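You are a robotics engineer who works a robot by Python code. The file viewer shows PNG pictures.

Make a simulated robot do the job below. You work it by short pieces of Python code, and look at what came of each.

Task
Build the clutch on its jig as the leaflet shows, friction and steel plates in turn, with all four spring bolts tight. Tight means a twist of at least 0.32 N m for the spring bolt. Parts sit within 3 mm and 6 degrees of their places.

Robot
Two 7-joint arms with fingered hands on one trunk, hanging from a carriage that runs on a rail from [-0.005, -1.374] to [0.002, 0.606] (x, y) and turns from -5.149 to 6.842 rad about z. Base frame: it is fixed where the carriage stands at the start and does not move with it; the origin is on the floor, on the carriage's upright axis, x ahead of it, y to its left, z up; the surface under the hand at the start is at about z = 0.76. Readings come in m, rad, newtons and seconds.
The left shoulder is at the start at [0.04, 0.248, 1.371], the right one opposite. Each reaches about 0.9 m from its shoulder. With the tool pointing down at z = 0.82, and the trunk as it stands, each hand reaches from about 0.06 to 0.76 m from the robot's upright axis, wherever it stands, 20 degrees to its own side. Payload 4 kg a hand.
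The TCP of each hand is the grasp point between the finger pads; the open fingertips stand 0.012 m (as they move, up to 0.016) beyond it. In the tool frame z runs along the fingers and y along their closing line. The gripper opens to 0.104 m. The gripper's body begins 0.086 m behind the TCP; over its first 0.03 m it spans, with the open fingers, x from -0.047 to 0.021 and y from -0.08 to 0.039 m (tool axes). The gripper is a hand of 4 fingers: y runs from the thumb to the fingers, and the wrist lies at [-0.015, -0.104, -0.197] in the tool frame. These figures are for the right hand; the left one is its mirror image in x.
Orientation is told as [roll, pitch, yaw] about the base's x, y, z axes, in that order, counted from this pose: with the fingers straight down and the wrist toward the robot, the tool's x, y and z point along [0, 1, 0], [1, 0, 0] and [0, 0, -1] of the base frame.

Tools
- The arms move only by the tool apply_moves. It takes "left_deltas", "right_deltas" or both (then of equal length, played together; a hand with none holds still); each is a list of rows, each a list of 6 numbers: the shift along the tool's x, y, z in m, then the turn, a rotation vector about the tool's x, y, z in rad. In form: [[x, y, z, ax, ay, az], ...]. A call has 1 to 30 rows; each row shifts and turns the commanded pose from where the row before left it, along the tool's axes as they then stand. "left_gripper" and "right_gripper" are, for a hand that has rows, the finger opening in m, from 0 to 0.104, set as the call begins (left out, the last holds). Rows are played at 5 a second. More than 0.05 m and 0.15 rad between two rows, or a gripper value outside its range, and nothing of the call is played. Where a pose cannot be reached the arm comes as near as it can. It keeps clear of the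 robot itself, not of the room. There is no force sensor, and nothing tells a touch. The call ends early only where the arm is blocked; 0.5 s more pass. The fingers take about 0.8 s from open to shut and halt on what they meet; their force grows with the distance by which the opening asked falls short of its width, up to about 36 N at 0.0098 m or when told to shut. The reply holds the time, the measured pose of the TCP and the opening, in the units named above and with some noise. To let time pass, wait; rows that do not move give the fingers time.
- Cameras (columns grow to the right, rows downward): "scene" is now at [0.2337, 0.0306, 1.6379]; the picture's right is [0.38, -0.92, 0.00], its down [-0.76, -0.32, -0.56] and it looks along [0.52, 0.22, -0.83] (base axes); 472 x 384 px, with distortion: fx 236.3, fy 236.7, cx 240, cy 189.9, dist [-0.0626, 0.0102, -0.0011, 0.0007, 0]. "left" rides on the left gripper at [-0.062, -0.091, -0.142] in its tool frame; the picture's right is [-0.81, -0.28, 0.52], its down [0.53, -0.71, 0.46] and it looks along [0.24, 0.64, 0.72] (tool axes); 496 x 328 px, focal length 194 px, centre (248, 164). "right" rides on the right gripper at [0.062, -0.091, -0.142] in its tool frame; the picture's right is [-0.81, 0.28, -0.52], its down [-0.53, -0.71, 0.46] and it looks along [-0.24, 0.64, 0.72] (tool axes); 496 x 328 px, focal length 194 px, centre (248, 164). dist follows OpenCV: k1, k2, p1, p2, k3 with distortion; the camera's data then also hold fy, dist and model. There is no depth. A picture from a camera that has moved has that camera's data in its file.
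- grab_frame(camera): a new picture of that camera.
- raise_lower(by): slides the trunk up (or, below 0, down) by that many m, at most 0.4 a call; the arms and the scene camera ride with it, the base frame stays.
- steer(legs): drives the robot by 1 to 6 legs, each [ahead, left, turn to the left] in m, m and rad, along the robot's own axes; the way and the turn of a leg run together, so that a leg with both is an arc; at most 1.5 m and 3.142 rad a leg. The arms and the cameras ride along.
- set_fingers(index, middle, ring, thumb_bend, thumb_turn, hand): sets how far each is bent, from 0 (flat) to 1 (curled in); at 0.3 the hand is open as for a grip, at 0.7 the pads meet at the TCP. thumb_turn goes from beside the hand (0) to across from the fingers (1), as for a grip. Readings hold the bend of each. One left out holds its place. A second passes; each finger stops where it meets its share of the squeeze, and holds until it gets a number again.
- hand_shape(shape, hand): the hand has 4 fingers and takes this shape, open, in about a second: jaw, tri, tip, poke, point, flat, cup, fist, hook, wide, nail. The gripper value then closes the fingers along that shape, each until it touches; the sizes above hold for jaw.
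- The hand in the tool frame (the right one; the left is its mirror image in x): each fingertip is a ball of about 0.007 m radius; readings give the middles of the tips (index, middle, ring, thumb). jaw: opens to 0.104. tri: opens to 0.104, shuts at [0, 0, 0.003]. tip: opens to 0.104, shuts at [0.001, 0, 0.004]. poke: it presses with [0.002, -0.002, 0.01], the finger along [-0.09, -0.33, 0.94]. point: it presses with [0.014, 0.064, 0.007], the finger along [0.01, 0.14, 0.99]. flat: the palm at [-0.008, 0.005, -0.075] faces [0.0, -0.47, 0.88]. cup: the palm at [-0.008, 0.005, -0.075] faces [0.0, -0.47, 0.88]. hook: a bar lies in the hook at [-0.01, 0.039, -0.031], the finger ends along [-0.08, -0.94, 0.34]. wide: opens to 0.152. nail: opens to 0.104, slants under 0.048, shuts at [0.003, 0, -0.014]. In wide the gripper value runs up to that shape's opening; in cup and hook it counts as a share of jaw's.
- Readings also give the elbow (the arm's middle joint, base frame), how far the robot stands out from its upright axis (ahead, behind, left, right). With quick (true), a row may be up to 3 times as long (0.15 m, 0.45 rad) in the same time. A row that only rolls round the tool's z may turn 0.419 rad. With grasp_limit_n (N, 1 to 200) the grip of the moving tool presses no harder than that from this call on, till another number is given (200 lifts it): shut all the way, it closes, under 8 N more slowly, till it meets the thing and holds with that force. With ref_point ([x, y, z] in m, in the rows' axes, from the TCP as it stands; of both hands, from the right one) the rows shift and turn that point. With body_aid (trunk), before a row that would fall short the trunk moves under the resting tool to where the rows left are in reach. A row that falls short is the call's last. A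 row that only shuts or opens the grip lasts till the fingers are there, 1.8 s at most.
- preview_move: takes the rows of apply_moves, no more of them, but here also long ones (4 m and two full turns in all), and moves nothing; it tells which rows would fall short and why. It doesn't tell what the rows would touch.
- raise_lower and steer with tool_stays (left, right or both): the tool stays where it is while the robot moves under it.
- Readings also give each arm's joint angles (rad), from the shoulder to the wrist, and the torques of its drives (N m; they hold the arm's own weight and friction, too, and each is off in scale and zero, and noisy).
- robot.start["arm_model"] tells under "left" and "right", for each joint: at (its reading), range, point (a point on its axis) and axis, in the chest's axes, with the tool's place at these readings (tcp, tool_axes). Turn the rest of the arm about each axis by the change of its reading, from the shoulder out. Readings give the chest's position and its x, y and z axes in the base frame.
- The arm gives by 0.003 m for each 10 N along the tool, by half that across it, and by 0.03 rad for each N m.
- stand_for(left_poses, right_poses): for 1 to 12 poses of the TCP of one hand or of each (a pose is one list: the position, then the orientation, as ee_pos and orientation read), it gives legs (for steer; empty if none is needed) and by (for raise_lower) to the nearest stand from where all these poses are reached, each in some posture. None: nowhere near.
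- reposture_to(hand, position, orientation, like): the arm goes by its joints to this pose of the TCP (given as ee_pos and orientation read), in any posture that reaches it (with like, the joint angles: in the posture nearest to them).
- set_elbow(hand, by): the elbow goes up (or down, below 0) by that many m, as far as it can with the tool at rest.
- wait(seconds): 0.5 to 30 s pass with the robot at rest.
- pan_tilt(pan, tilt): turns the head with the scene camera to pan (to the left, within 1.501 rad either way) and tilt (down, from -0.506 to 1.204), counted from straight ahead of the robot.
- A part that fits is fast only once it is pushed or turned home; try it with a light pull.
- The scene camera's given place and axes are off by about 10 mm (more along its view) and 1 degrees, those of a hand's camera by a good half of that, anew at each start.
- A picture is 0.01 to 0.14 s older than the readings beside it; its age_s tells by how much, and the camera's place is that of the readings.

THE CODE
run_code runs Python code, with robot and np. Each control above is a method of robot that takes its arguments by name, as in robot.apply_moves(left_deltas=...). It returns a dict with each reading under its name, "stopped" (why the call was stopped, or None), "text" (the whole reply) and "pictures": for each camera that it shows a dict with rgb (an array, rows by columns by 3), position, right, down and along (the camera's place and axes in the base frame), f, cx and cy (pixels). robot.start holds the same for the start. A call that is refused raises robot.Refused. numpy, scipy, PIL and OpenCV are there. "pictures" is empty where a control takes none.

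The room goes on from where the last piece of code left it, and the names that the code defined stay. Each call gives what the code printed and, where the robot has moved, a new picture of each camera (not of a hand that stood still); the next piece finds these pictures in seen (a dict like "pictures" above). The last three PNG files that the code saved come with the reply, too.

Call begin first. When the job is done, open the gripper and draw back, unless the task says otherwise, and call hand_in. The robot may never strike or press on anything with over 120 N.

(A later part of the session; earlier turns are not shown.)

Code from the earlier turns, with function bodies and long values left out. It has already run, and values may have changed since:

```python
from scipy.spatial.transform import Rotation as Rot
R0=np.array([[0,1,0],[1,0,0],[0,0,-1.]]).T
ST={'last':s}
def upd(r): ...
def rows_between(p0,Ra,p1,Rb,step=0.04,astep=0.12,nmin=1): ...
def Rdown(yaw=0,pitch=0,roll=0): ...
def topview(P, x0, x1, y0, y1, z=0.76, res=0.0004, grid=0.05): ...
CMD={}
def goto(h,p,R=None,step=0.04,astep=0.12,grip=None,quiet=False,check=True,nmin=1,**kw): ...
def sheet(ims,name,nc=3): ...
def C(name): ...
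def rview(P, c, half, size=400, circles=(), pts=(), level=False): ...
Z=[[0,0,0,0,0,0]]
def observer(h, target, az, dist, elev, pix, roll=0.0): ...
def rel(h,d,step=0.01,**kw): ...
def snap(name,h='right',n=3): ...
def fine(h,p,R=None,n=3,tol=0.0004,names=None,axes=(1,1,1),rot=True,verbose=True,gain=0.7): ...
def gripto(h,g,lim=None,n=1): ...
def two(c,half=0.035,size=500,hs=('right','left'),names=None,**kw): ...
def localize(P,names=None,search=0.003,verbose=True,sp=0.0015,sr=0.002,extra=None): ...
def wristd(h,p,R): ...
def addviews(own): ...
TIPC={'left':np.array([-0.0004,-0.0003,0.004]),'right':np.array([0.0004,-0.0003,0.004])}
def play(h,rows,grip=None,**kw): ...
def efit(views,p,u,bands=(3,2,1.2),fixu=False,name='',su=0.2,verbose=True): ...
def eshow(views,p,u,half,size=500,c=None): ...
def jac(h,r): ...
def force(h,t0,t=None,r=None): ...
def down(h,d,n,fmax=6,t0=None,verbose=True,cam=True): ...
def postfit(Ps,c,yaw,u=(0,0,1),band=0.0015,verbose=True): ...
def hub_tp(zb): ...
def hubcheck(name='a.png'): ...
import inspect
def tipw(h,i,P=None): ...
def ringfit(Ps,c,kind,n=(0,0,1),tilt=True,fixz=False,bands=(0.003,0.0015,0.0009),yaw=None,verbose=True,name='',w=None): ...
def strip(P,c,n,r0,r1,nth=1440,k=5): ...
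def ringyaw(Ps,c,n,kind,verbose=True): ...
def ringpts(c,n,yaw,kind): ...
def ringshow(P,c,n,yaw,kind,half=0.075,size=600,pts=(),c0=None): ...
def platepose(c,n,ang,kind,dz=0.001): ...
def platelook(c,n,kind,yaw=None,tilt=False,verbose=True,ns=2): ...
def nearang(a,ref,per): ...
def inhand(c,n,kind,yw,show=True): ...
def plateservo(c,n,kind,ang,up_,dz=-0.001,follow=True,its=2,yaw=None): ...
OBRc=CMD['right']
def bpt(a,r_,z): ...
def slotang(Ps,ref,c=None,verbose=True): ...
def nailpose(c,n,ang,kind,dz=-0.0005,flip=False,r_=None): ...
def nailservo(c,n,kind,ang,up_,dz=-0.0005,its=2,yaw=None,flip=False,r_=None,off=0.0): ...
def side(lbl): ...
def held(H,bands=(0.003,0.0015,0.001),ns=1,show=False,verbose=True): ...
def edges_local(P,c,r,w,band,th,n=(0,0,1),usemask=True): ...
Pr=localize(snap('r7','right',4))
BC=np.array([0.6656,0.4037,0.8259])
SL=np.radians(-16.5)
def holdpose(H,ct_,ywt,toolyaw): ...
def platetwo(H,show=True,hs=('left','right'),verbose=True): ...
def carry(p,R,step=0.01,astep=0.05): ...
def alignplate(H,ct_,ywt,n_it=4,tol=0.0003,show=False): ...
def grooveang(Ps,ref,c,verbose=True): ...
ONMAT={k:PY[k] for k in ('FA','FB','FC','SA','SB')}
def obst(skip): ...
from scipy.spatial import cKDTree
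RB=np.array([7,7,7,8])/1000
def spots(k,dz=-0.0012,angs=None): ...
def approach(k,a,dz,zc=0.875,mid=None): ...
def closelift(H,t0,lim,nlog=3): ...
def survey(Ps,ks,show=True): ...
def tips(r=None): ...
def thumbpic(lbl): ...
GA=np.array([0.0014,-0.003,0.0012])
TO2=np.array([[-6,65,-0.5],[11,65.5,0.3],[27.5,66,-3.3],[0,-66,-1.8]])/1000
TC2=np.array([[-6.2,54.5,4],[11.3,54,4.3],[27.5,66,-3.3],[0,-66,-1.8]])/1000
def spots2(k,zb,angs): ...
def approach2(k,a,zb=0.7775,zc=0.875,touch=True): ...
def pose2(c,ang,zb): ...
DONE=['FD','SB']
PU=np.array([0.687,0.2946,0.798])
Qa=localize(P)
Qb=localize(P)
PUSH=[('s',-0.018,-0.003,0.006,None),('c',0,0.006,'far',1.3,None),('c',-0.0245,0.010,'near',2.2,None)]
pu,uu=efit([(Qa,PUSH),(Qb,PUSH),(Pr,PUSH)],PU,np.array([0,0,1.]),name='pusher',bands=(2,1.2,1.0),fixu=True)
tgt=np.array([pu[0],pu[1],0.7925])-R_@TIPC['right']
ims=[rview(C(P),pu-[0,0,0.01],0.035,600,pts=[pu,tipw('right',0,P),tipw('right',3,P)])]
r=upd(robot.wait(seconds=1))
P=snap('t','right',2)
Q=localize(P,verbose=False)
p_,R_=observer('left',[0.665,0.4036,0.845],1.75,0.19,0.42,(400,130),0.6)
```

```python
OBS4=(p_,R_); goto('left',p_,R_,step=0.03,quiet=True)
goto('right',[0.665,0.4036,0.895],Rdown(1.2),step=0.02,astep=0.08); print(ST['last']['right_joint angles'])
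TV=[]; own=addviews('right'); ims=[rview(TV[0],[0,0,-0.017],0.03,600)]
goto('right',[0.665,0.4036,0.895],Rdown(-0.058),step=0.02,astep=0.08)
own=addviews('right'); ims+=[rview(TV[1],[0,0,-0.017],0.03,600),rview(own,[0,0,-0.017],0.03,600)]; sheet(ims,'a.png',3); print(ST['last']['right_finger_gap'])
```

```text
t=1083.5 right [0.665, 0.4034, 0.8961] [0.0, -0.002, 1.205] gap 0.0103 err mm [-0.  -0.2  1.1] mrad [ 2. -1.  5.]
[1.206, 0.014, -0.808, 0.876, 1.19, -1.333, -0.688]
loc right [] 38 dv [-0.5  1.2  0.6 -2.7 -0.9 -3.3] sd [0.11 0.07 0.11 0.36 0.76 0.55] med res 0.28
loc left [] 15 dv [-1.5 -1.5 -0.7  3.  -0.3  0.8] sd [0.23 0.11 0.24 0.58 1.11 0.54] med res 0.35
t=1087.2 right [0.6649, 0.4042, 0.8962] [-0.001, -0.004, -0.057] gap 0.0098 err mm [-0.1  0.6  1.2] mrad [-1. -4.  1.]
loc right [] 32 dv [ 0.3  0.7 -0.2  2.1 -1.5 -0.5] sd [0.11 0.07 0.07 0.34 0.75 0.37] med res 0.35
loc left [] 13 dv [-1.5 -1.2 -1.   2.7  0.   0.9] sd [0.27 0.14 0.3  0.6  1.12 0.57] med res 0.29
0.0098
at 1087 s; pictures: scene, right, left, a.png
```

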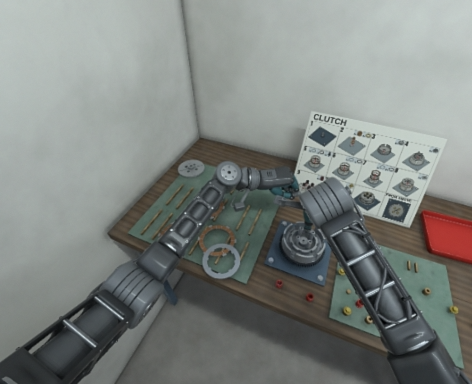

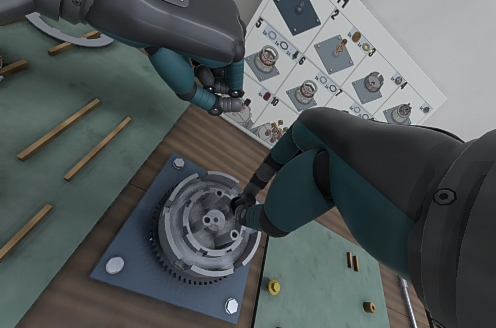

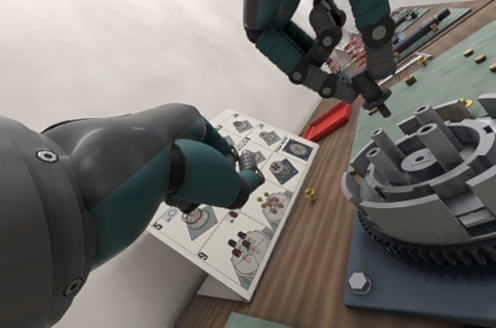

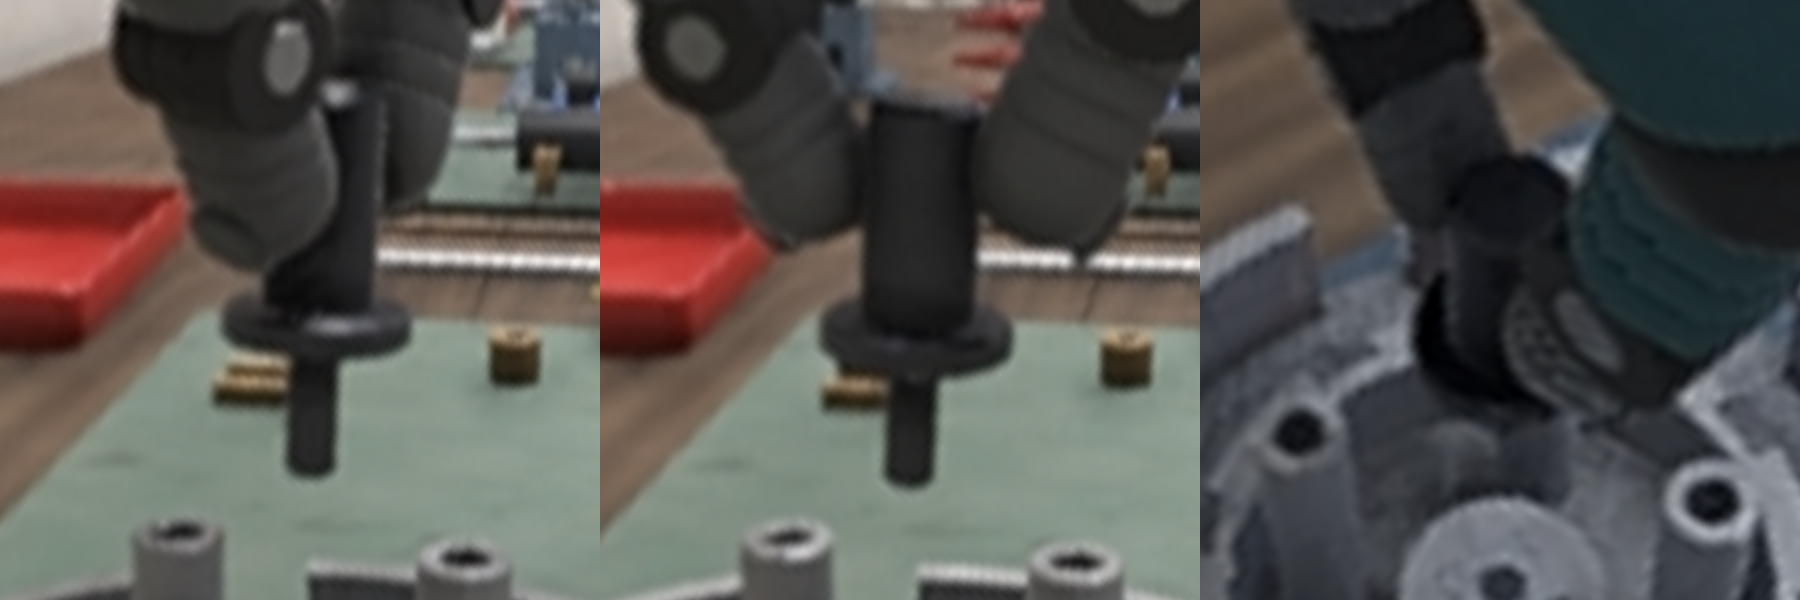

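```python
DK=(-1,-1,-1)
PIN=[('s',-0.0365,-0.030,0.0025,DK),('c',-0.038,0.0025,'near',1.0,DK),('s',-0.0262,-0.0245,0.0098,DK),('c',-0.027,0.0098,'near',1.3,DK)]
STEM=[('s',-0.021,-0.015,0.006,DK)]
pt,ut_=efit([(TV[0],PIN),(TV[1],PIN+STEM)],[-0.002,-0.001,0.002],np.array([-0.03,0,1.]),name='in hand',bands=(3,1.5,1.0))
ims=eshow([(TV[0],PIN),(TV[1],PIN+STEM)],pt,ut_,0.03,600,c=[0,0,-0.017])
tipF=pt-0.038*ut_; print('tip',tipF*1000)
ax=np.cross(ut_,[0,0,1.]); Rf=Rot.from_rotvec([0,0,-0.058]).as_matrix()@Rot.from_rotvec(ax).as_matrix(); R_=Rf@R0
HOLE=np.array([0.6652,0.4036,0.8159])
def tcpfor(X): return np.array(X)-Rf@tipF
goto('right',tcpfor(HOLE+[0,0,0.02]),R_,step=0.008,quiet=True); P=fine('right',tcpfor(HOLE+[0,0,0.02]),R_,tol=0.0004)
rel('right',[0,0,-0.016],step=0.004,quiet=True); P=fine('right',tcpfor(HOLE+[0,0,0.003]),R_,tol=0.0003,n=4)
Q=two(HOLE+[0,0,0.01],0.025,600,circles=[(HOLE,0.003)],pts=[HOLE+[0,0,0.003]]); sheet(ims,'a.png',2)
```

```text
in hand p [-0.0037  0.0012  0.0026] u [-0.072  0.016  0.997] n 61 inl 0.79
tip [ -0.97753646   0.56332038 -35.29790756]
fine right [ 1.5 -0.3 -0.7] [-3.  3.  0.] lm10 -> [ 0.7 -0.1 -0.2] [-3.  5.  1.] lm10 -> [ 0.   0.  -0.3] [-3.  5.  1.] lm10
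fine right [-2.1  1.  -0.6] [-4.  4.  1.] lm9 -> [ 0.2  0.8 -0.4] [-7.  3.  0.] lm9 -> [ 0.1 -0.3 -0.1] [-1. -4.  1.] lm10 -> [ 0.  -0.5 -0.3] [-1. -5.  1.] lm10 -> [ 0.1 -0.5 -0.2] [-2. -4.  1.] lm9
at 1092 s; pictures: scene, right, a.png
```

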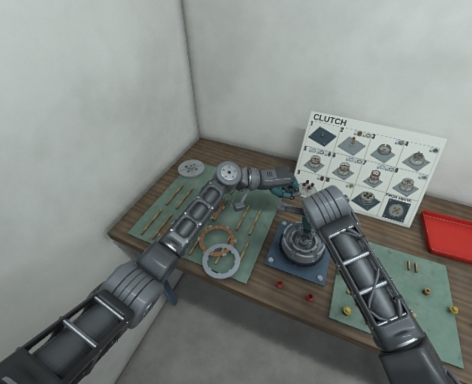

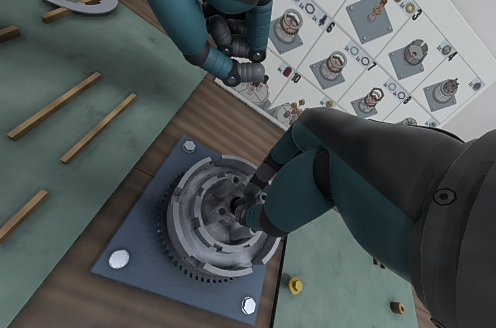

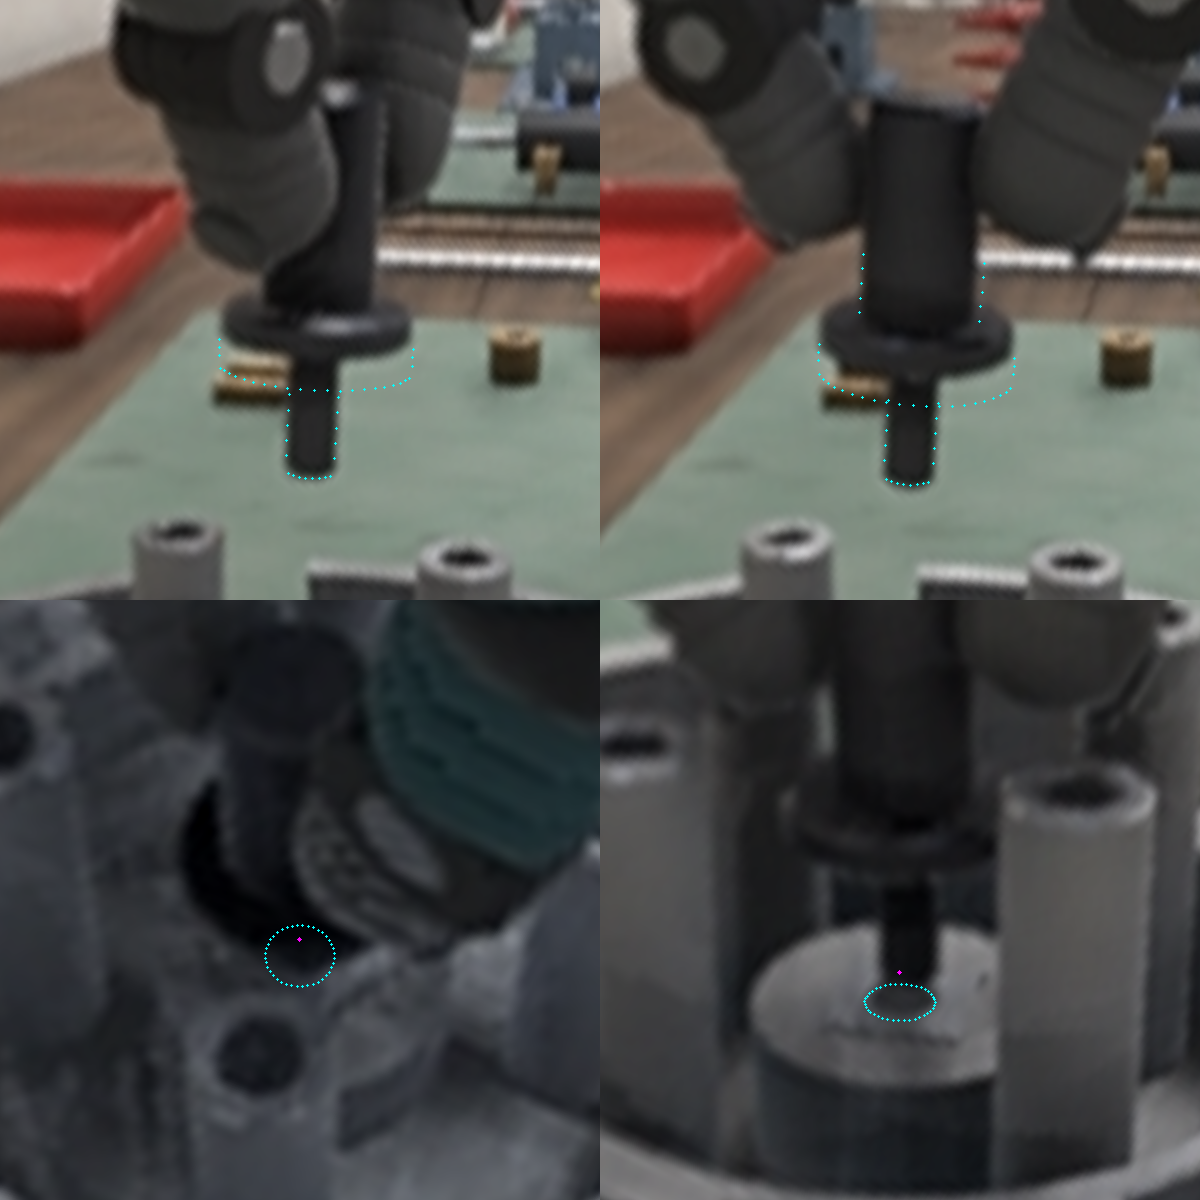

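```python
ims=[]; off=np.array([0.0006,0,0])
P=fine('right',tcpfor(HOLE+off+[0,0,0.0015]),R_,tol=0.0003,n=4); Q=two(HOLE+[0,0,0.01],0.025,500,hs=('left',),circles=[(HOLE,0.003)])
ok,t0=down('right',[0,0,-0.001],5,fmax=2.5); Q=two(HOLE+[0,0,0.01],0.025,500,hs=('left','right'),circles=[(HOLE,0.003)])
sheet(ims,'a.png',3); print(ST['last']['right_finger_gap'])
```

```text
fine right [ 0.8 -0.6 -1.7] [-1. -4.  0.] lm9 -> [0.3 0.5 0.6] [-3. -6.  1.] lm9 -> [0.4 0.6 0.6] [-2. -6.  1.] lm9 -> [ 0.4  0.7 -0.1] [-4. -6.  1.] lm9 -> [-0.1 -0.7 -0.2] [3. 6. 1.] lm9
  cmd z 0.8519 at [0.6695 0.403  0.8515] F [-0. -0. -0.]
  cmd z 0.8509 at [0.6695 0.403  0.8513] F [ 0.7  0.2 -0.7]
  cmd z 0.8499 at [0.6695 0.4031 0.8504] F [-0.   0.1  0.2]
  cmd z 0.8489 at [0.6694 0.4025 0.8489] F [-0.1 -0.   0. ]
  cmd z 0.8479 at [0.6698 0.4028 0.8485] F [ 0.3 -0.  -0.8]
0.0098
at 1096 s; pictures: scene, right, a.png
```

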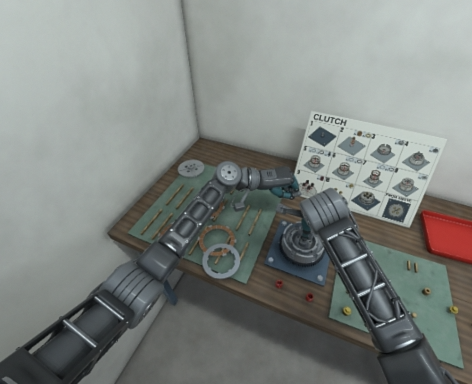

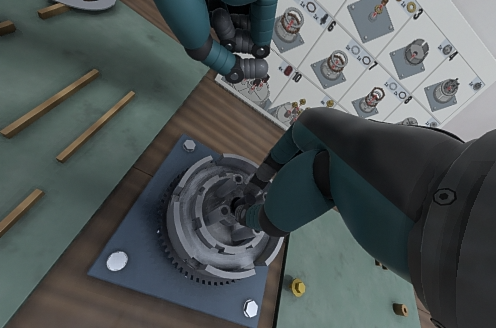

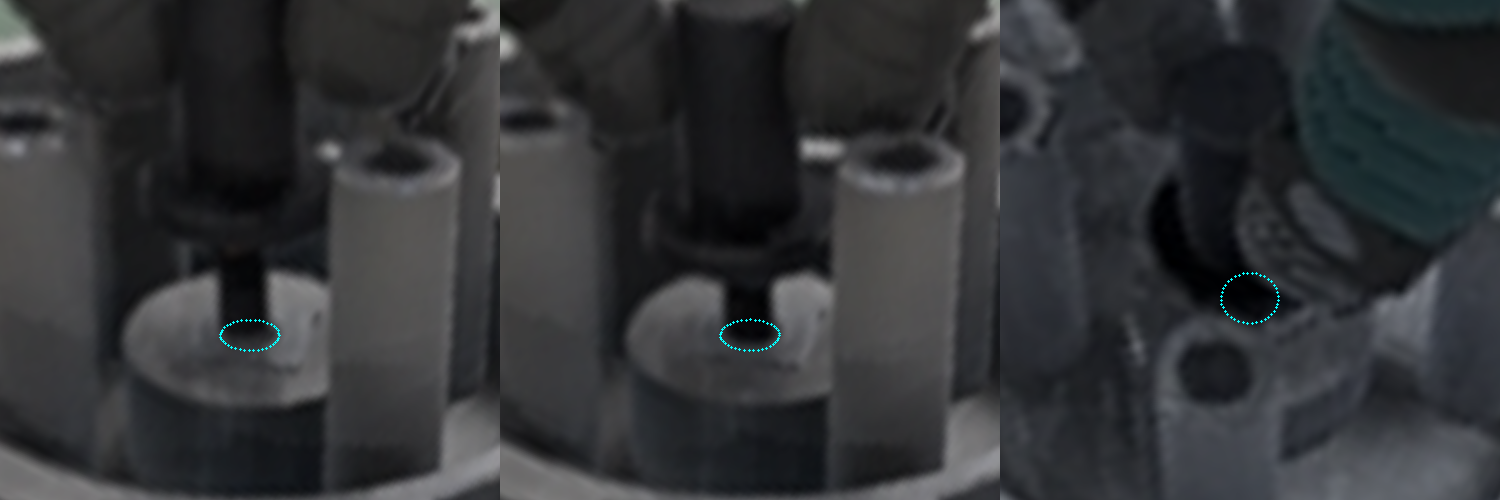

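```python
ims=[]
ok,t0=down('right',[0,0,-0.0015],7,fmax=2.5,t0=t0); Q=two(HOLE+[0,0,0.01],0.025,500,hs=('left',),circles=[(HOLE,0.003)])
sheet(ims,'a.png',1); print(ST['last']['right_finger_gap'])
```

```text
cmd z 0.8464 at [0.6701 0.4032 0.8471] F [-0.4  0.   0.2]
  cmd z 0.8449 at [0.67   0.4032 0.8453] F [-0.2  0.1  0.1]
  cmd z 0.8434 at [0.6699 0.4031 0.8441] F [ 0.1  0.1 -0.1]
  cmd z 0.8419 at [0.6698 0.403  0.8428] F [-0.5 -0.1  0.7]
  cmd z 0.8404 at [0.6696 0.403  0.8415] F [-0.6 -0.1  0.8]
  cmd z 0.8389 at [0.6696 0.403  0.8401] F [-0.6 -0.1  0.8]
  cmd z 0.8374 at [0.6696 0.4029 0.8385] F [-0.5 -0.1  0.5]
0.0098
at 1100 s; pictures: scene, right, a.png
```

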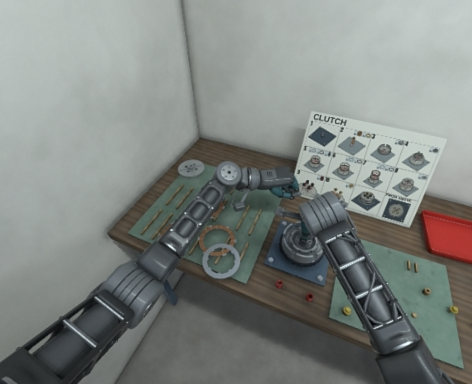

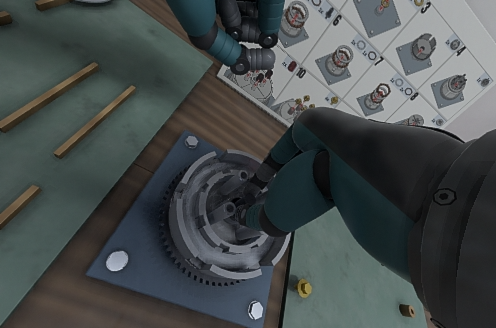

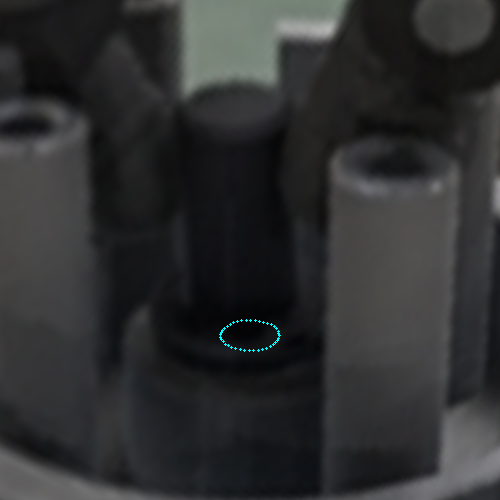

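```python
r=play('right',Z*3,grip=0.02,grasp_limit_n=200)
rel('right',[0,0,0.05],step=0.008,quiet=True)
ims=[]; Q=two(HOLE+[0,0,0.012],0.03,600,circles=[(HOLE+[0,0,0.024],0.006),(HOLE+[0,0,0.002],0.0098)]); sheet(ims,'a.png',2)
goto('right',[0.70,0.32,0.92],Rdown(0.3),step=0.03,quiet=True)
upd(robot.hand_shape(shape='fist',hand='right')); goto('right',*OBRc)
DONE.append('pusher')
```

```text
t=1108.5 right [0.7509, 0.2792, 0.9049] [-0.262, -0.7, 1.153] gap 0.0 err mm [-0.8  0.6  0.7] mrad [ 4. -3.  3.]
at 1108 s; pictures: scene, right, a.png
```

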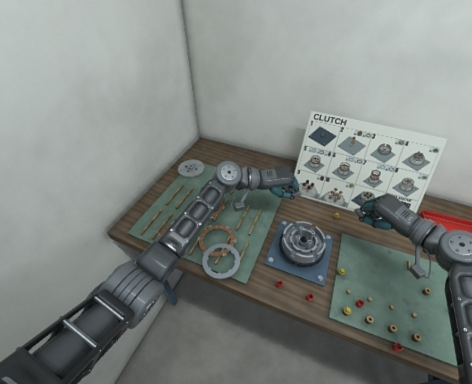

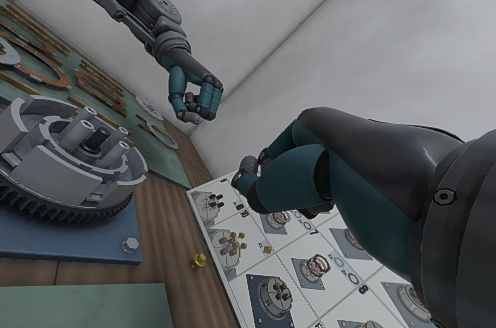

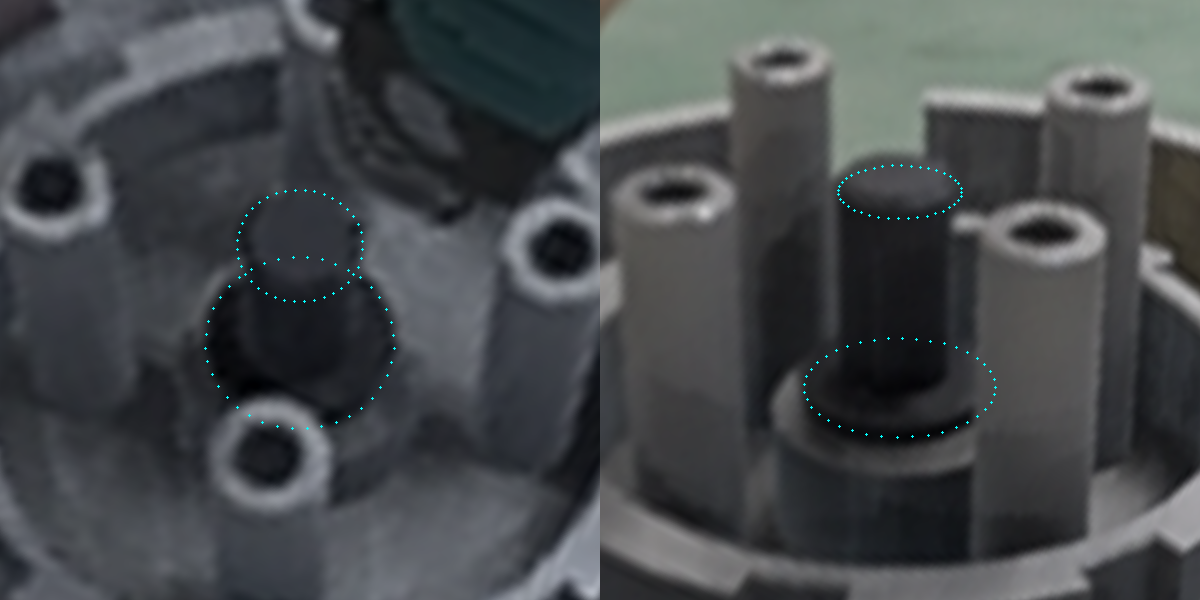

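```python
goto('left',[0.72,0.60,0.90],Rdown(-0.5),step=0.03,quiet=True)
upd(robot.hand_shape(shape='wide',hand='left'))
goto('left',[0.66,0.77,0.86],Rdown(-0.3),quiet=True,grip=0.135); P=snap('q1','left',3); Q1=localize(P)
goto('left',[0.60,0.80,0.86],Rdown(0.2),quiet=True); P=snap('q2','left',3); Q2=localize(P)
goto('left',[0.60,0.68,0.87],Rdown(0.0),quiet=True); P=snap('q3','left',3); Q3=localize(P)
ONMAT['FB']=(ONMAT['FB'][0]-[0,0,0.002],np.array([0,0.11,1.]),ONMAT['FB'][2])
survey([Q1,Q2,Q3],['FA','FB','FC']); survey([Q3],['SA'])
sheet([topview(Q_,0.46,0.80,0.53,0.87,z=0.779,res=0.0005) for Q_ in (Q2,Q3)],'a.png',2)
GA3=np.array([0.0056,-0.003,0.0012])
def pose2(c,ang,zb,nf=2):
    R=Rdown(ang-(0.02 if nf==2 else 0.092))@Rot.from_rotvec([-0.045,0,0]).as_matrix(); return np.array([c[0],c[1],zb])-R@(GA if nf==2 else GA3),R
def spots2(k,zb,angs,nf=2):
    c,n,yw=ONMAT[k]; kd=cKDTree(obst([k])); out=[]; TC_=TC2.copy()
    if nf==3: TC_[2]=[0.0275,0.049,0.0005]
    for a in angs:
        p,R=pose2(c,np.radians(a),zb,nf); cl=np.full(4,1.)
        for s in np.linspace(0,1,5):
            for up_ in (0,0.002,0.005): cl=np.minimum(cl,kd.query(p+(TO2*(1-s)+TC_*s)@R.T+[0,0,up_])[0]-RB)
        out.append((round(float(a),1),(cl*1000).round(1).tolist(),round(float(wristd('left',p,R)),3)))
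    return out
for nf in (3,2):
    print(nf,spots2('FA',0.7768,np.degrees(ONMAT['FA'][2])+30+60*np.arange(-3,2),nf))
for x in spots2('SA',0.777,np.arange(-130,110,4),2):
    if min(x[1])>0: print('SA',x)
```

```text
loc left [] 13 dv [-0.6 -1.2  0.6 -2.  -0.7 -1.2] sd [0.35 0.14 0.17 0.79 1.24 0.78] med res 0.36
lowered left elbow [0.2302, 0.8047, 0.8792]
loc left [] 6 dv [ 0.  -0.3  1.1 -0.3  0.8  0.2] sd [1.5  0.17 0.33 1.23 1.58 0.61] med res 0.27
loc left [] 25 dv [-1.1 -1.1 -0.   0.2 -0.  -0.6] sd [0.13 0.11 0.08 0.58 0.7  0.41] med res 0.34
 yaw deg [43.8  43.87 43.63] -> 43.8
FA F c [0.7029 0.7429 0.7795] n [-0.003 -0.007  1.   ] pts 540 inl 0.81 rms 0.21
   moved [-0.  -0.4 -0.7]
 yaw deg [45.97 46.06 46.27] -> 46.06
FB F c [0.5544 0.7766 0.7767] n [-0.005  0.092  0.996] pts 379 inl 0.86 rms 0.18
   moved [-0.1 -0.7  1.7]
 yaw deg [49.18 49.23 49.11] -> 49.18
FC F c [0.5903 0.6496 0.7794] n [-0.012  0.002  1.   ] pts 526 inl 0.79 rms 0.21
   moved [-0.1 -0.1 -0.2]
 yaw deg [17.74] -> 17.74
SA S c [0.533  0.6068 0.7809] n [-0.021 -0.016  1.   ] pts 232 inl 1.0 rms 0.15
   moved [ 0.  -0.2  0.2]
3 [(-106.2, [-5.6, -2.7, -0.4, 25.3], 0.726), (-46.2, [-5.4, -4.9, 4.3, 22.8], 0.621), (13.8, [5.3, -5.9, 7.8, 15.9], 0.554), (73.8, [27.2, 21.8, 16.6, 1.8], 0.608), (133.8, [27.2, 19.0, 5.5, -6.9], 0.715)]
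2 [(-106.2, [-5.1, -0.5, 17.0, 25.5], 0.724), (-46.2, [-6.2, -2.1, 11.8, 22.4], 0.618), (13.8, [-3.0, 0.1, 20.1, 16.4], 0.553), (73.8, [25.0, 19.4, 15.3, 1.7], 0.611), (133.8, [25.4, 13.2, 16.5, -7.3], 0.718)]
SA (-130.0, [19.7, 5.1, 13.6, 17.2], 0.571)
SA (-126.0, [16.3, 1.6, 13.8, 13.0], 0.566)
SA (34.0, [3.7, 18.1, 15.3, 27.8], 0.409)
SA (38.0, [7.3, 18.4, 10.5, 24.4], 0.414)
SA (42.0, [10.7, 15.3, 6.0, 21.0], 0.42)
SA (46.0, [14.0, 11.7, 1.8, 17.7], 0.425)
at 1121 s; pictures: scene, left, a.png
```

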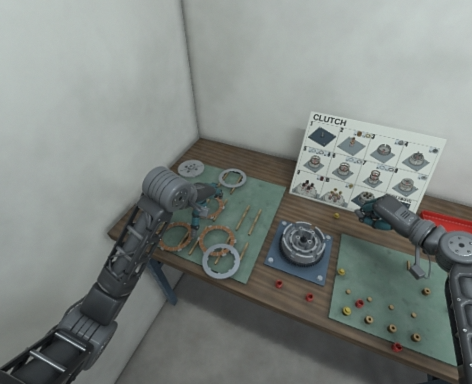

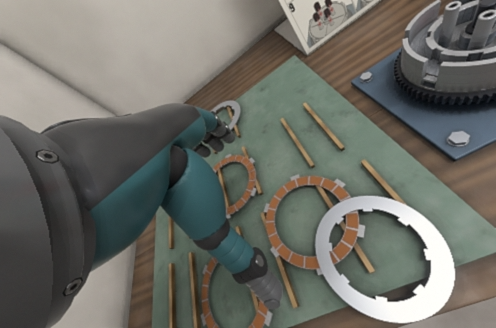

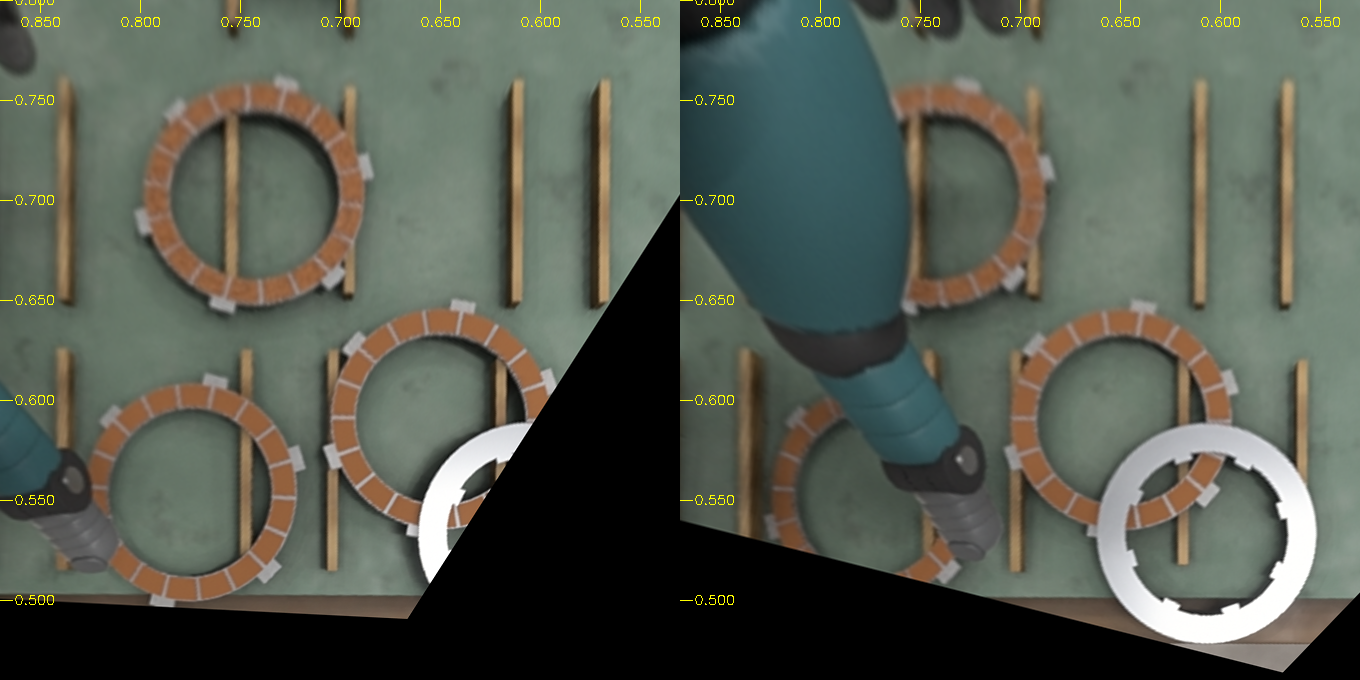

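```python
def pose2(c,ang,zb,nf=2):
    R=Rdown(ang-(0.02 if nf==2 else 0.092))@Rot.from_rotvec([-0.05,0,0]).as_matrix(); return np.array([c[0],c[1],zb])-R@(GA if nf==2 else GA3),R
src=inspect.getsource(approach2).replace("zc=0.875,touch=True)","zc=0.875,touch=True,nf=2)").replace("pose2(c,ang,zb)","pose2(c,ang,zb,nf)").replace("grip=0.117); print","grip=0.117); play('left',Z*2,grip=0.117); print")
exec(src); SRC_approach2=src
def close2(H,t0,lim,nf,nlog=2):
    r=play('left',Z,grasp_limit_n=lim)
    a=dict(index=0.45,middle=0.45); 
    if nf==3: a['ring']=0.47
    r=upd(robot.set_fingers(hand='left',**a)); tips()
    for i in range(5):
        T0=np.array(ST['last']['left_fingertips']); r=upd(robot.wait(seconds=0.8))
        if np.abs(np.array(r['left_fingertips'])-T0).max()<0.0007: break
    tips(); H=dict(H); H['c']=np.array([H['c'][0],-0.008,H['c'][2]]); H=held(H,bands=(0.004,0.002,0.001),show=True); print('F',force('left',t0).round(1))
    for i in range(3):
        rel('left',[0,0,0.004],step=0.002,quiet=True); H=held(H,show=i==2)
    for i in range(nlog):
        r=upd(robot.wait(seconds=1.5)); H=held(H,show=i==nlog-1)
    return H
ims=[]; H,t0=approach2('FA',73.8,zb=0.777,nf=3); print(H); sheet(ims,'a.png',1)
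```

```text
elbow [0.3284, 0.6939, 0.9264] [0.843, 0.192, -0.157, 1.199, -0.424, -1.787, 1.134]
1125.6 wide 0.1155 [[-6.0, 64.8, -0.2], [11.1, 65.9, 0.3], [28.2, 66.0, -4.2], [0.2, -65.5, -2.5]] [0.27, 0.26, 0.26, 0.17, 0.97]
  c [0.7059 0.7429 0.7795] err [-0.8  2.3 -1.4] [2. 1. 0.] lm 3 sdz 0.33
  c [0.7049 0.7431 0.7795] err [ 0.1 -0.3 -4.9] [2. 2. 1.] lm 3 sdz 0.31
  c [0.704  0.743  0.7795] err [ 0.4 -0.3 -0.5] [2. 2. 1.] lm 3 sdz 0.31
  c [0.7049 0.7431 0.7795] err [ 0.1 -0.3 -1.8] [3. 2. 1.] lm 3 sdz 0.31
0 [-0.6 -0.2  0.5] [np.float64(784.0), np.float64(783.6), np.float64(788.0), np.float64(780.1)] 3
1 [-0.5 -0.3  0.3] [np.float64(782.4), np.float64(781.9), np.float64(786.4), np.float64(778.6)] 3
2 [-0.1  0.   0.2] [np.float64(780.9), np.float64(780.4), np.float64(784.9), np.float64(777.1)] 3
3 [-0.3 -0.   1. ] [np.float64(781.0), np.float64(780.5), np.float64(784.9), np.float64(777.0)] 3
4 [-0.7 -0.5  1.1] [np.float64(779.3), np.float64(778.8), np.float64(783.2), np.float64(775.8)] 2
5 [0.  0.2 1.9] [np.float64(778.9), np.float64(778.5), np.float64(782.9), np.float64(774.5)] 2
tips-c [[35.4, 58.5, 0.4], [19.9, 65.9, -0.1], [4.0, 72.1, 4.4], [-16.4, -60.2, -3.6]]
{'c': array([ 0.00541969, -0.00260352, -0.00286414]), 'n': array([-0.00351325,  0.03791266, -0.99927488]), 'kind': 'F'}
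at 1135 s; pictures: scene, left, a.png
```

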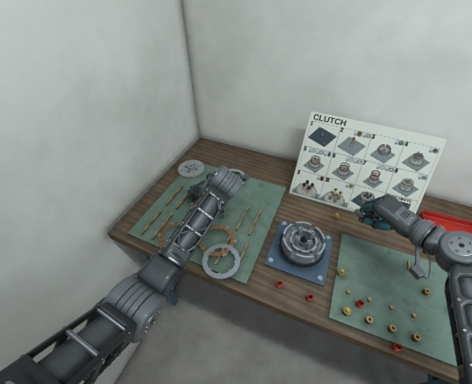

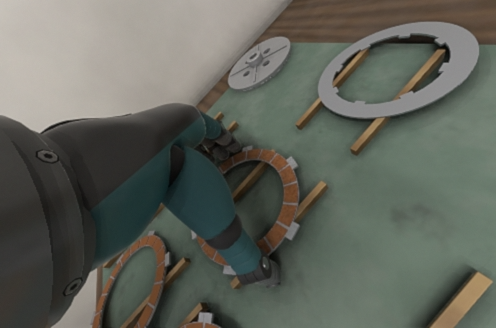

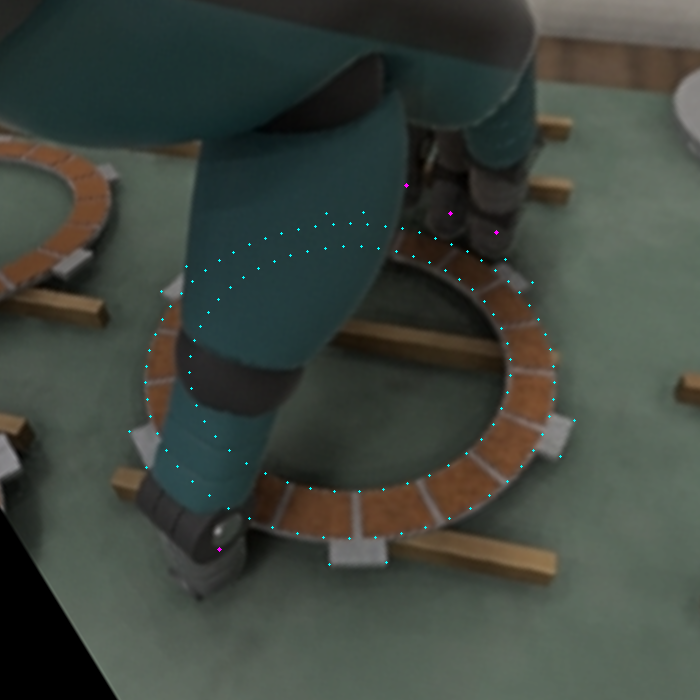

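```python
ims=[]; rel('left',[0,0,0.0005],quiet=True); H=close2(H,t0,2.0,3); sheet(ims,'a.png',3)
```

```text
1136.6 fingers 0.1098 [[-7.3, 58.1, 2.4], [10.6, 58.8, 2.7], [29.0, 58.8, 0.0], [-1.0, -65.6, -1.6]] [0.32, 0.3, 0.3, 0.12, 0.97]
1139.0 fingers 0.1097 [[-7.0, 56.9, 2.7], [10.5, 56.1, 3.5], [28.2, 50.0, 2.0], [0.3, -66.5, -2.1]] [0.32, 0.33, 0.37, 0.09, 0.97]
t=1139.0 z 0.7778 c [ 4.9 -6.8 -2.5] n [-0.003  0.049] ang -24.3 r,h [[65.0, -2.1], [63.4, -3.0], [61.5, -1.8], [59.8, -3.3]] gap 0.1097
F [-0.  -0.1 -0. ]
t=1139.7 z 0.7835 c [ 4.9 -6.8 -2.3] n [-0.011  0.052] ang -24.2 r,h [[64.9, -1.5], [62.5, -2.2], [61.5, -1.6], [59.8, -3.3]] gap 0.1097
t=1140.4 z 0.7874 c [ 4.9 -6.8 -2.4] n [-0.006  0.047] ang -24.3 r,h [[65.0, -2.0], [62.6, -2.6], [61.6, -1.8], [59.8, -3.1]] gap 0.1097
t=1141.3 z 0.7913 c [ 4.8 -6.9 -2.4] n [-0.006  0.051] ang -24.2 r,h [[65.1, -1.7], [62.7, -2.3], [61.6, -1.6], [59.7, -3.3]] gap 0.1097
t=1142.8 z 0.7911 c [ 4.8 -6.9 -2.3] n [-0.007  0.052] ang -24.2 r,h [[65.1, -1.6], [62.7, -2.2], [61.6, -1.5], [59.7, -3.3]] gap 0.1097
t=1144.3 z 0.7912 c [ 4.8 -6.8 -2.4] n [-0.01   0.055] ang -24.2 r,h [[65.0, -1.5], [62.6, -2.1], [61.6, -1.5], [59.7, -3.5]] gap 0.1097
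at 1144 s; pictures: scene, left, a.png
```

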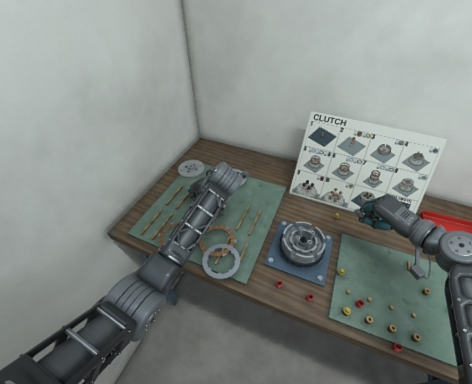

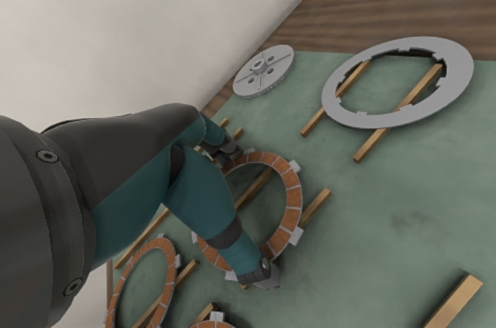

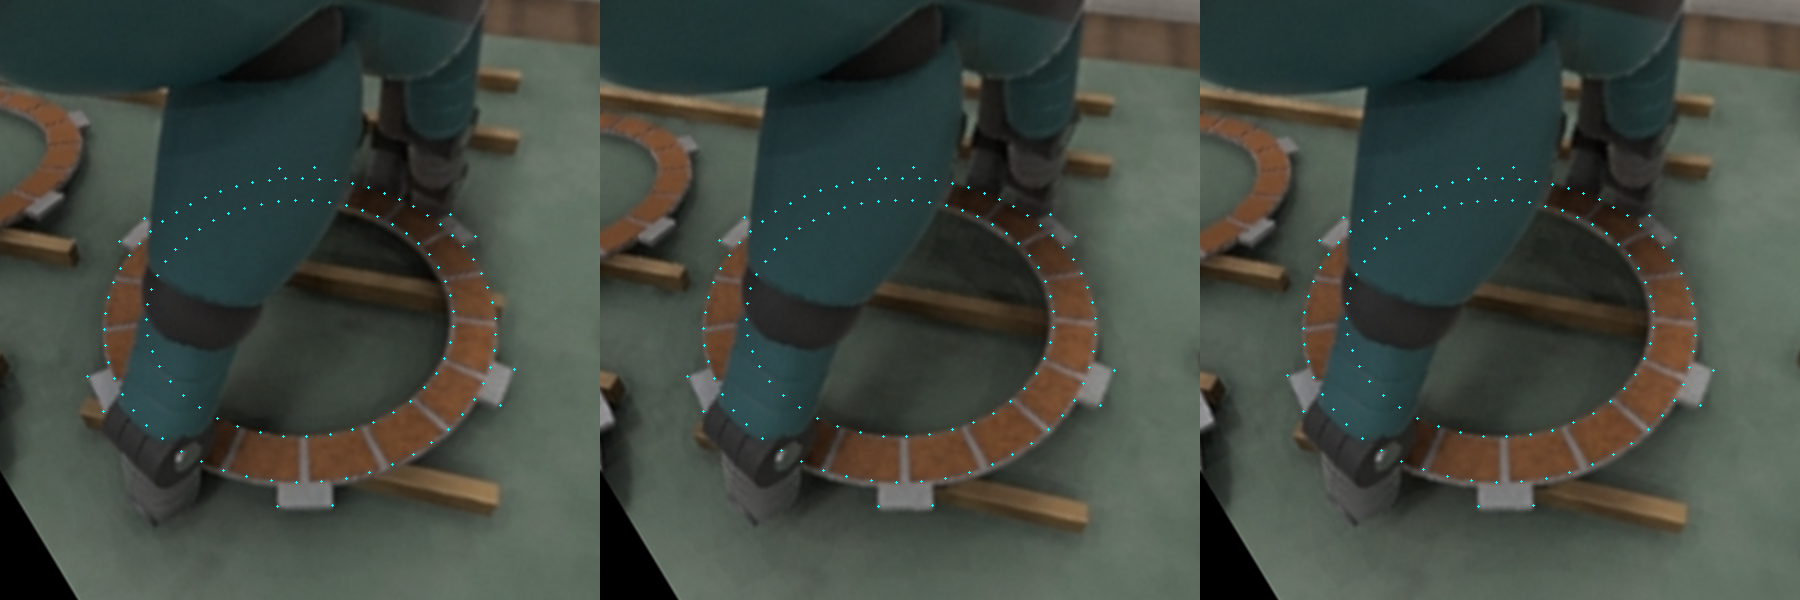

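```python
ims=[]
r=upd(robot.set_fingers(hand='left',index=0.45)); r=upd(robot.wait(seconds=1.5)); tips(); H=held(H,ns=2); r=upd(robot.wait(seconds=1.5)); H=held(H,ns=2)
def tobasket(H,cxy,ywt,toolyaw):
    carry(CMD['left'][0]+[0,0,0.868-CMD['left'][0][2]],None,0.008); H=held(H,ns=2)
    p,R=holdpose(H,[0.66,0.58,0.872],ywt,0.0); carry(p,R,0.012,0.06); H=held(H,ns=2); H0=H
    p,R=holdpose(H,[cxy[0]+0.001,cxy[1]+0.002,0.868],ywt,toolyaw); carry(p,R,0.012,0.06); H=held(H,ns=2)
    rel('left',[0,0,-0.022],step=0.006,quiet=True)
    T=np.array(ST['last']['left_fingertips']); low=[((t-H['c'])@H['n']-rb) for t,rb in zip(T,RB) if np.linalg.norm(t-H['c'])<0.067]
    zt=BC[2]-min(low)+0.0003; print('release top z',zt)
    c,n,yw,Qs=alignplate(H,[cxy[0],cxy[1],zt],ywt,n_it=6,show=True); held(H,bands=(0.0012,0.001),ns=2)
    return H,zt
Pr=localize(snap('r7','right',3)); slotang([Pr],-16.5)
H,zt=tobasket(H,BC,SL,-0.9); sheet(ims,'a.png',2)
```

```text
1146.7 fingers 0.1095 [[-6.4, 57.7, 3.7], [11.8, 55.2, 3.1], [28.4, 48.7, 2.3], [0.4, -68.1, -2.3]] [0.31, 0.33, 0.38, 0.09, 0.97]
t=1146.7 z 0.7911 c [ 4.4 -7.3 -2.3] n [-0.05   0.047] ang -24.2 r,h [[66.1, -2.3], [63.1, -2.8], [61.0, -3.1], [60.9, -2.6]] gap 0.1095
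t=1148.2 z 0.7909 c [ 4.3 -7.5 -2.1] n [-0.041  0.057] ang -24.1 r,h [[66.3, -1.6], [63.3, -1.9], [61.2, -2.2], [60.7, -3.1]] gap 0.1095
loc right [] 25 dv [-1.4  0.7  0.7 -0.9 -0.7 -2.2] sd [0.32 0.17 0.3  0.62 0.72 1.05] med res 0.37
slot angle [(np.float64(-16.25), np.float64(2.36))]
t=1150.9 z 0.8716 c [ 4.3 -7.3 -2. ] n [-0.055  0.049] ang -24.1 r,h [[66.1, -1.9], [63.1, -2.4], [61.1, -2.8], [60.9, -2.4]] gap 0.1095
t=1154.9 z 0.8756 c [ 4.2 -7.3 -1.7] n [-0.071  0.046] ang -24.1 r,h [[66.1, -1.6], [63.1, -2.5], [61.1, -3.2], [60.9, -2.0]] gap 0.1095
t=1159.0 z 0.8688 c [ 4.  -7.2 -1.3] n [-0.068  0.043] ang -24.4 r,h [[65.9, -1.5], [63.0, -2.3], [61.0, -2.9], [61.0, -1.4]] gap 0.1095
release top z 0.8360926723856367
  err [ -0.37   1.25 -12.18] rot [-1.  2.  4.] pred diff [ 0.3 -0.1 -0.4] yaws [43.11 43.28 43.49]
Traceback (most recent call last):
  File "code178", line 14, in <module>
    H,zt=tobasket(H,BC,SL,-0.9); sheet(ims,'a.png',2)
         ~~~~~~~~^^^^^^^^^^^^^^
  File "code178", line 11, in tobasket
    c,n,yw,Qs=alignplate(H,[cxy[0],cxy[1],zt],ywt,n_it=6,show=True); held(H,bands=(0.0012,0.001),ns=2)
              ~~~~~~~~~~^^^^^^^^^^^^^^^^^^^^^^^^^^^^^^^^^^^^^^^^^^^
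  File "code142", line 10, in alignplate
    assert np.abs(e).max()<0.012 and np.abs(a).max()<0.1
           ^^^^^^^^^^^^^^^^^^^^^^^^^^^^^^^^^^^^^^^^^^^^^
AssertionError
at 1160 s; pictures: scene, left
```

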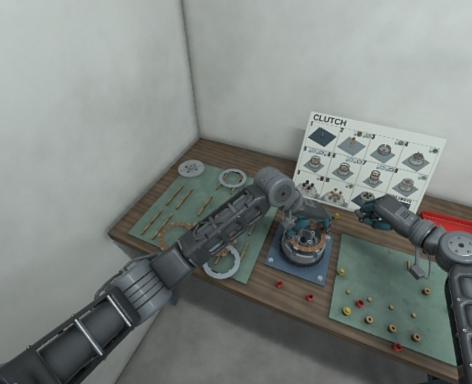

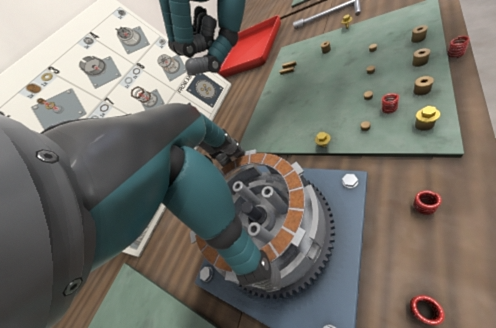

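```python
ims=[]; H=held(H,ns=2); rel('left',[0,0.001,-0.009],step=0.005,quiet=True)
SL=np.radians(-16.45)
c,n,yw,Qs=alignplate(H,[BC[0],BC[1],0.8362],SL,n_it=5,show=False); Hb=held(H,bands=(0.0012,0.001),ns=2)
e=np.hypot(*(c[:2]-BC[:2])); print(e)
if e<0.0005:
    r=play('left',Z*4,grip=0.135,grasp_limit_n=200); rel('left',[0,0,0.02],quiet=True)
Q=two(BC-[0,0,0.005],0.085,700,hs=('left','right')); sheet(ims,'a.png',2)
```

```text
t=1160.2 z 0.8478 c [ 4.  -7.4 -1.7] n [-0.067  0.045] ang -24.3 r,h [[66.1, -1.7], [63.2, -2.4], [61.2, -3.1], [60.8, -1.9]] gap 0.1095
  err [ 0.21  0.05 -2.71] rot [-2. -1.  4.] pred diff [ 0.4  0.  -0.3] yaws [43.18 43.32 43.54]
  err [-1.12 -0.72 -0.63] rot [-4.  1.  2.] pred diff [0.2 0.  0. ] yaws [43.19 43.42 43.37]
  err [ 0.35  0.08 -0.15] rot [ 1. -1.  4.] pred diff [ 0.4 -0.  -0.1] yaws [43.19 43.35 43.57]
  err [ 0.3   0.01 -0.07] rot [-2. -8.  3.] pred diff [ 0.5 -0.1 -0.1] yaws [43.19 43.36 43.75]
  err [ 0.27 -0.13  0.  ] rot [-5. -4. -0.] pred diff [ 0.5 -0.1 -0.1] yaws [43.34 43.58 43.78]
t=1162.7 z 0.8365 c [ 4.1 -7.3 -1.4] n [-0.076  0.045] ang -24.2 r,h [[66.0, -1.4], [63.1, -2.3], [61.1, -3.0], [60.9, -1.5]] gap 0.1095
0.00030370804114307346
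at 1165 s; pictures: scene, left, a.png
```

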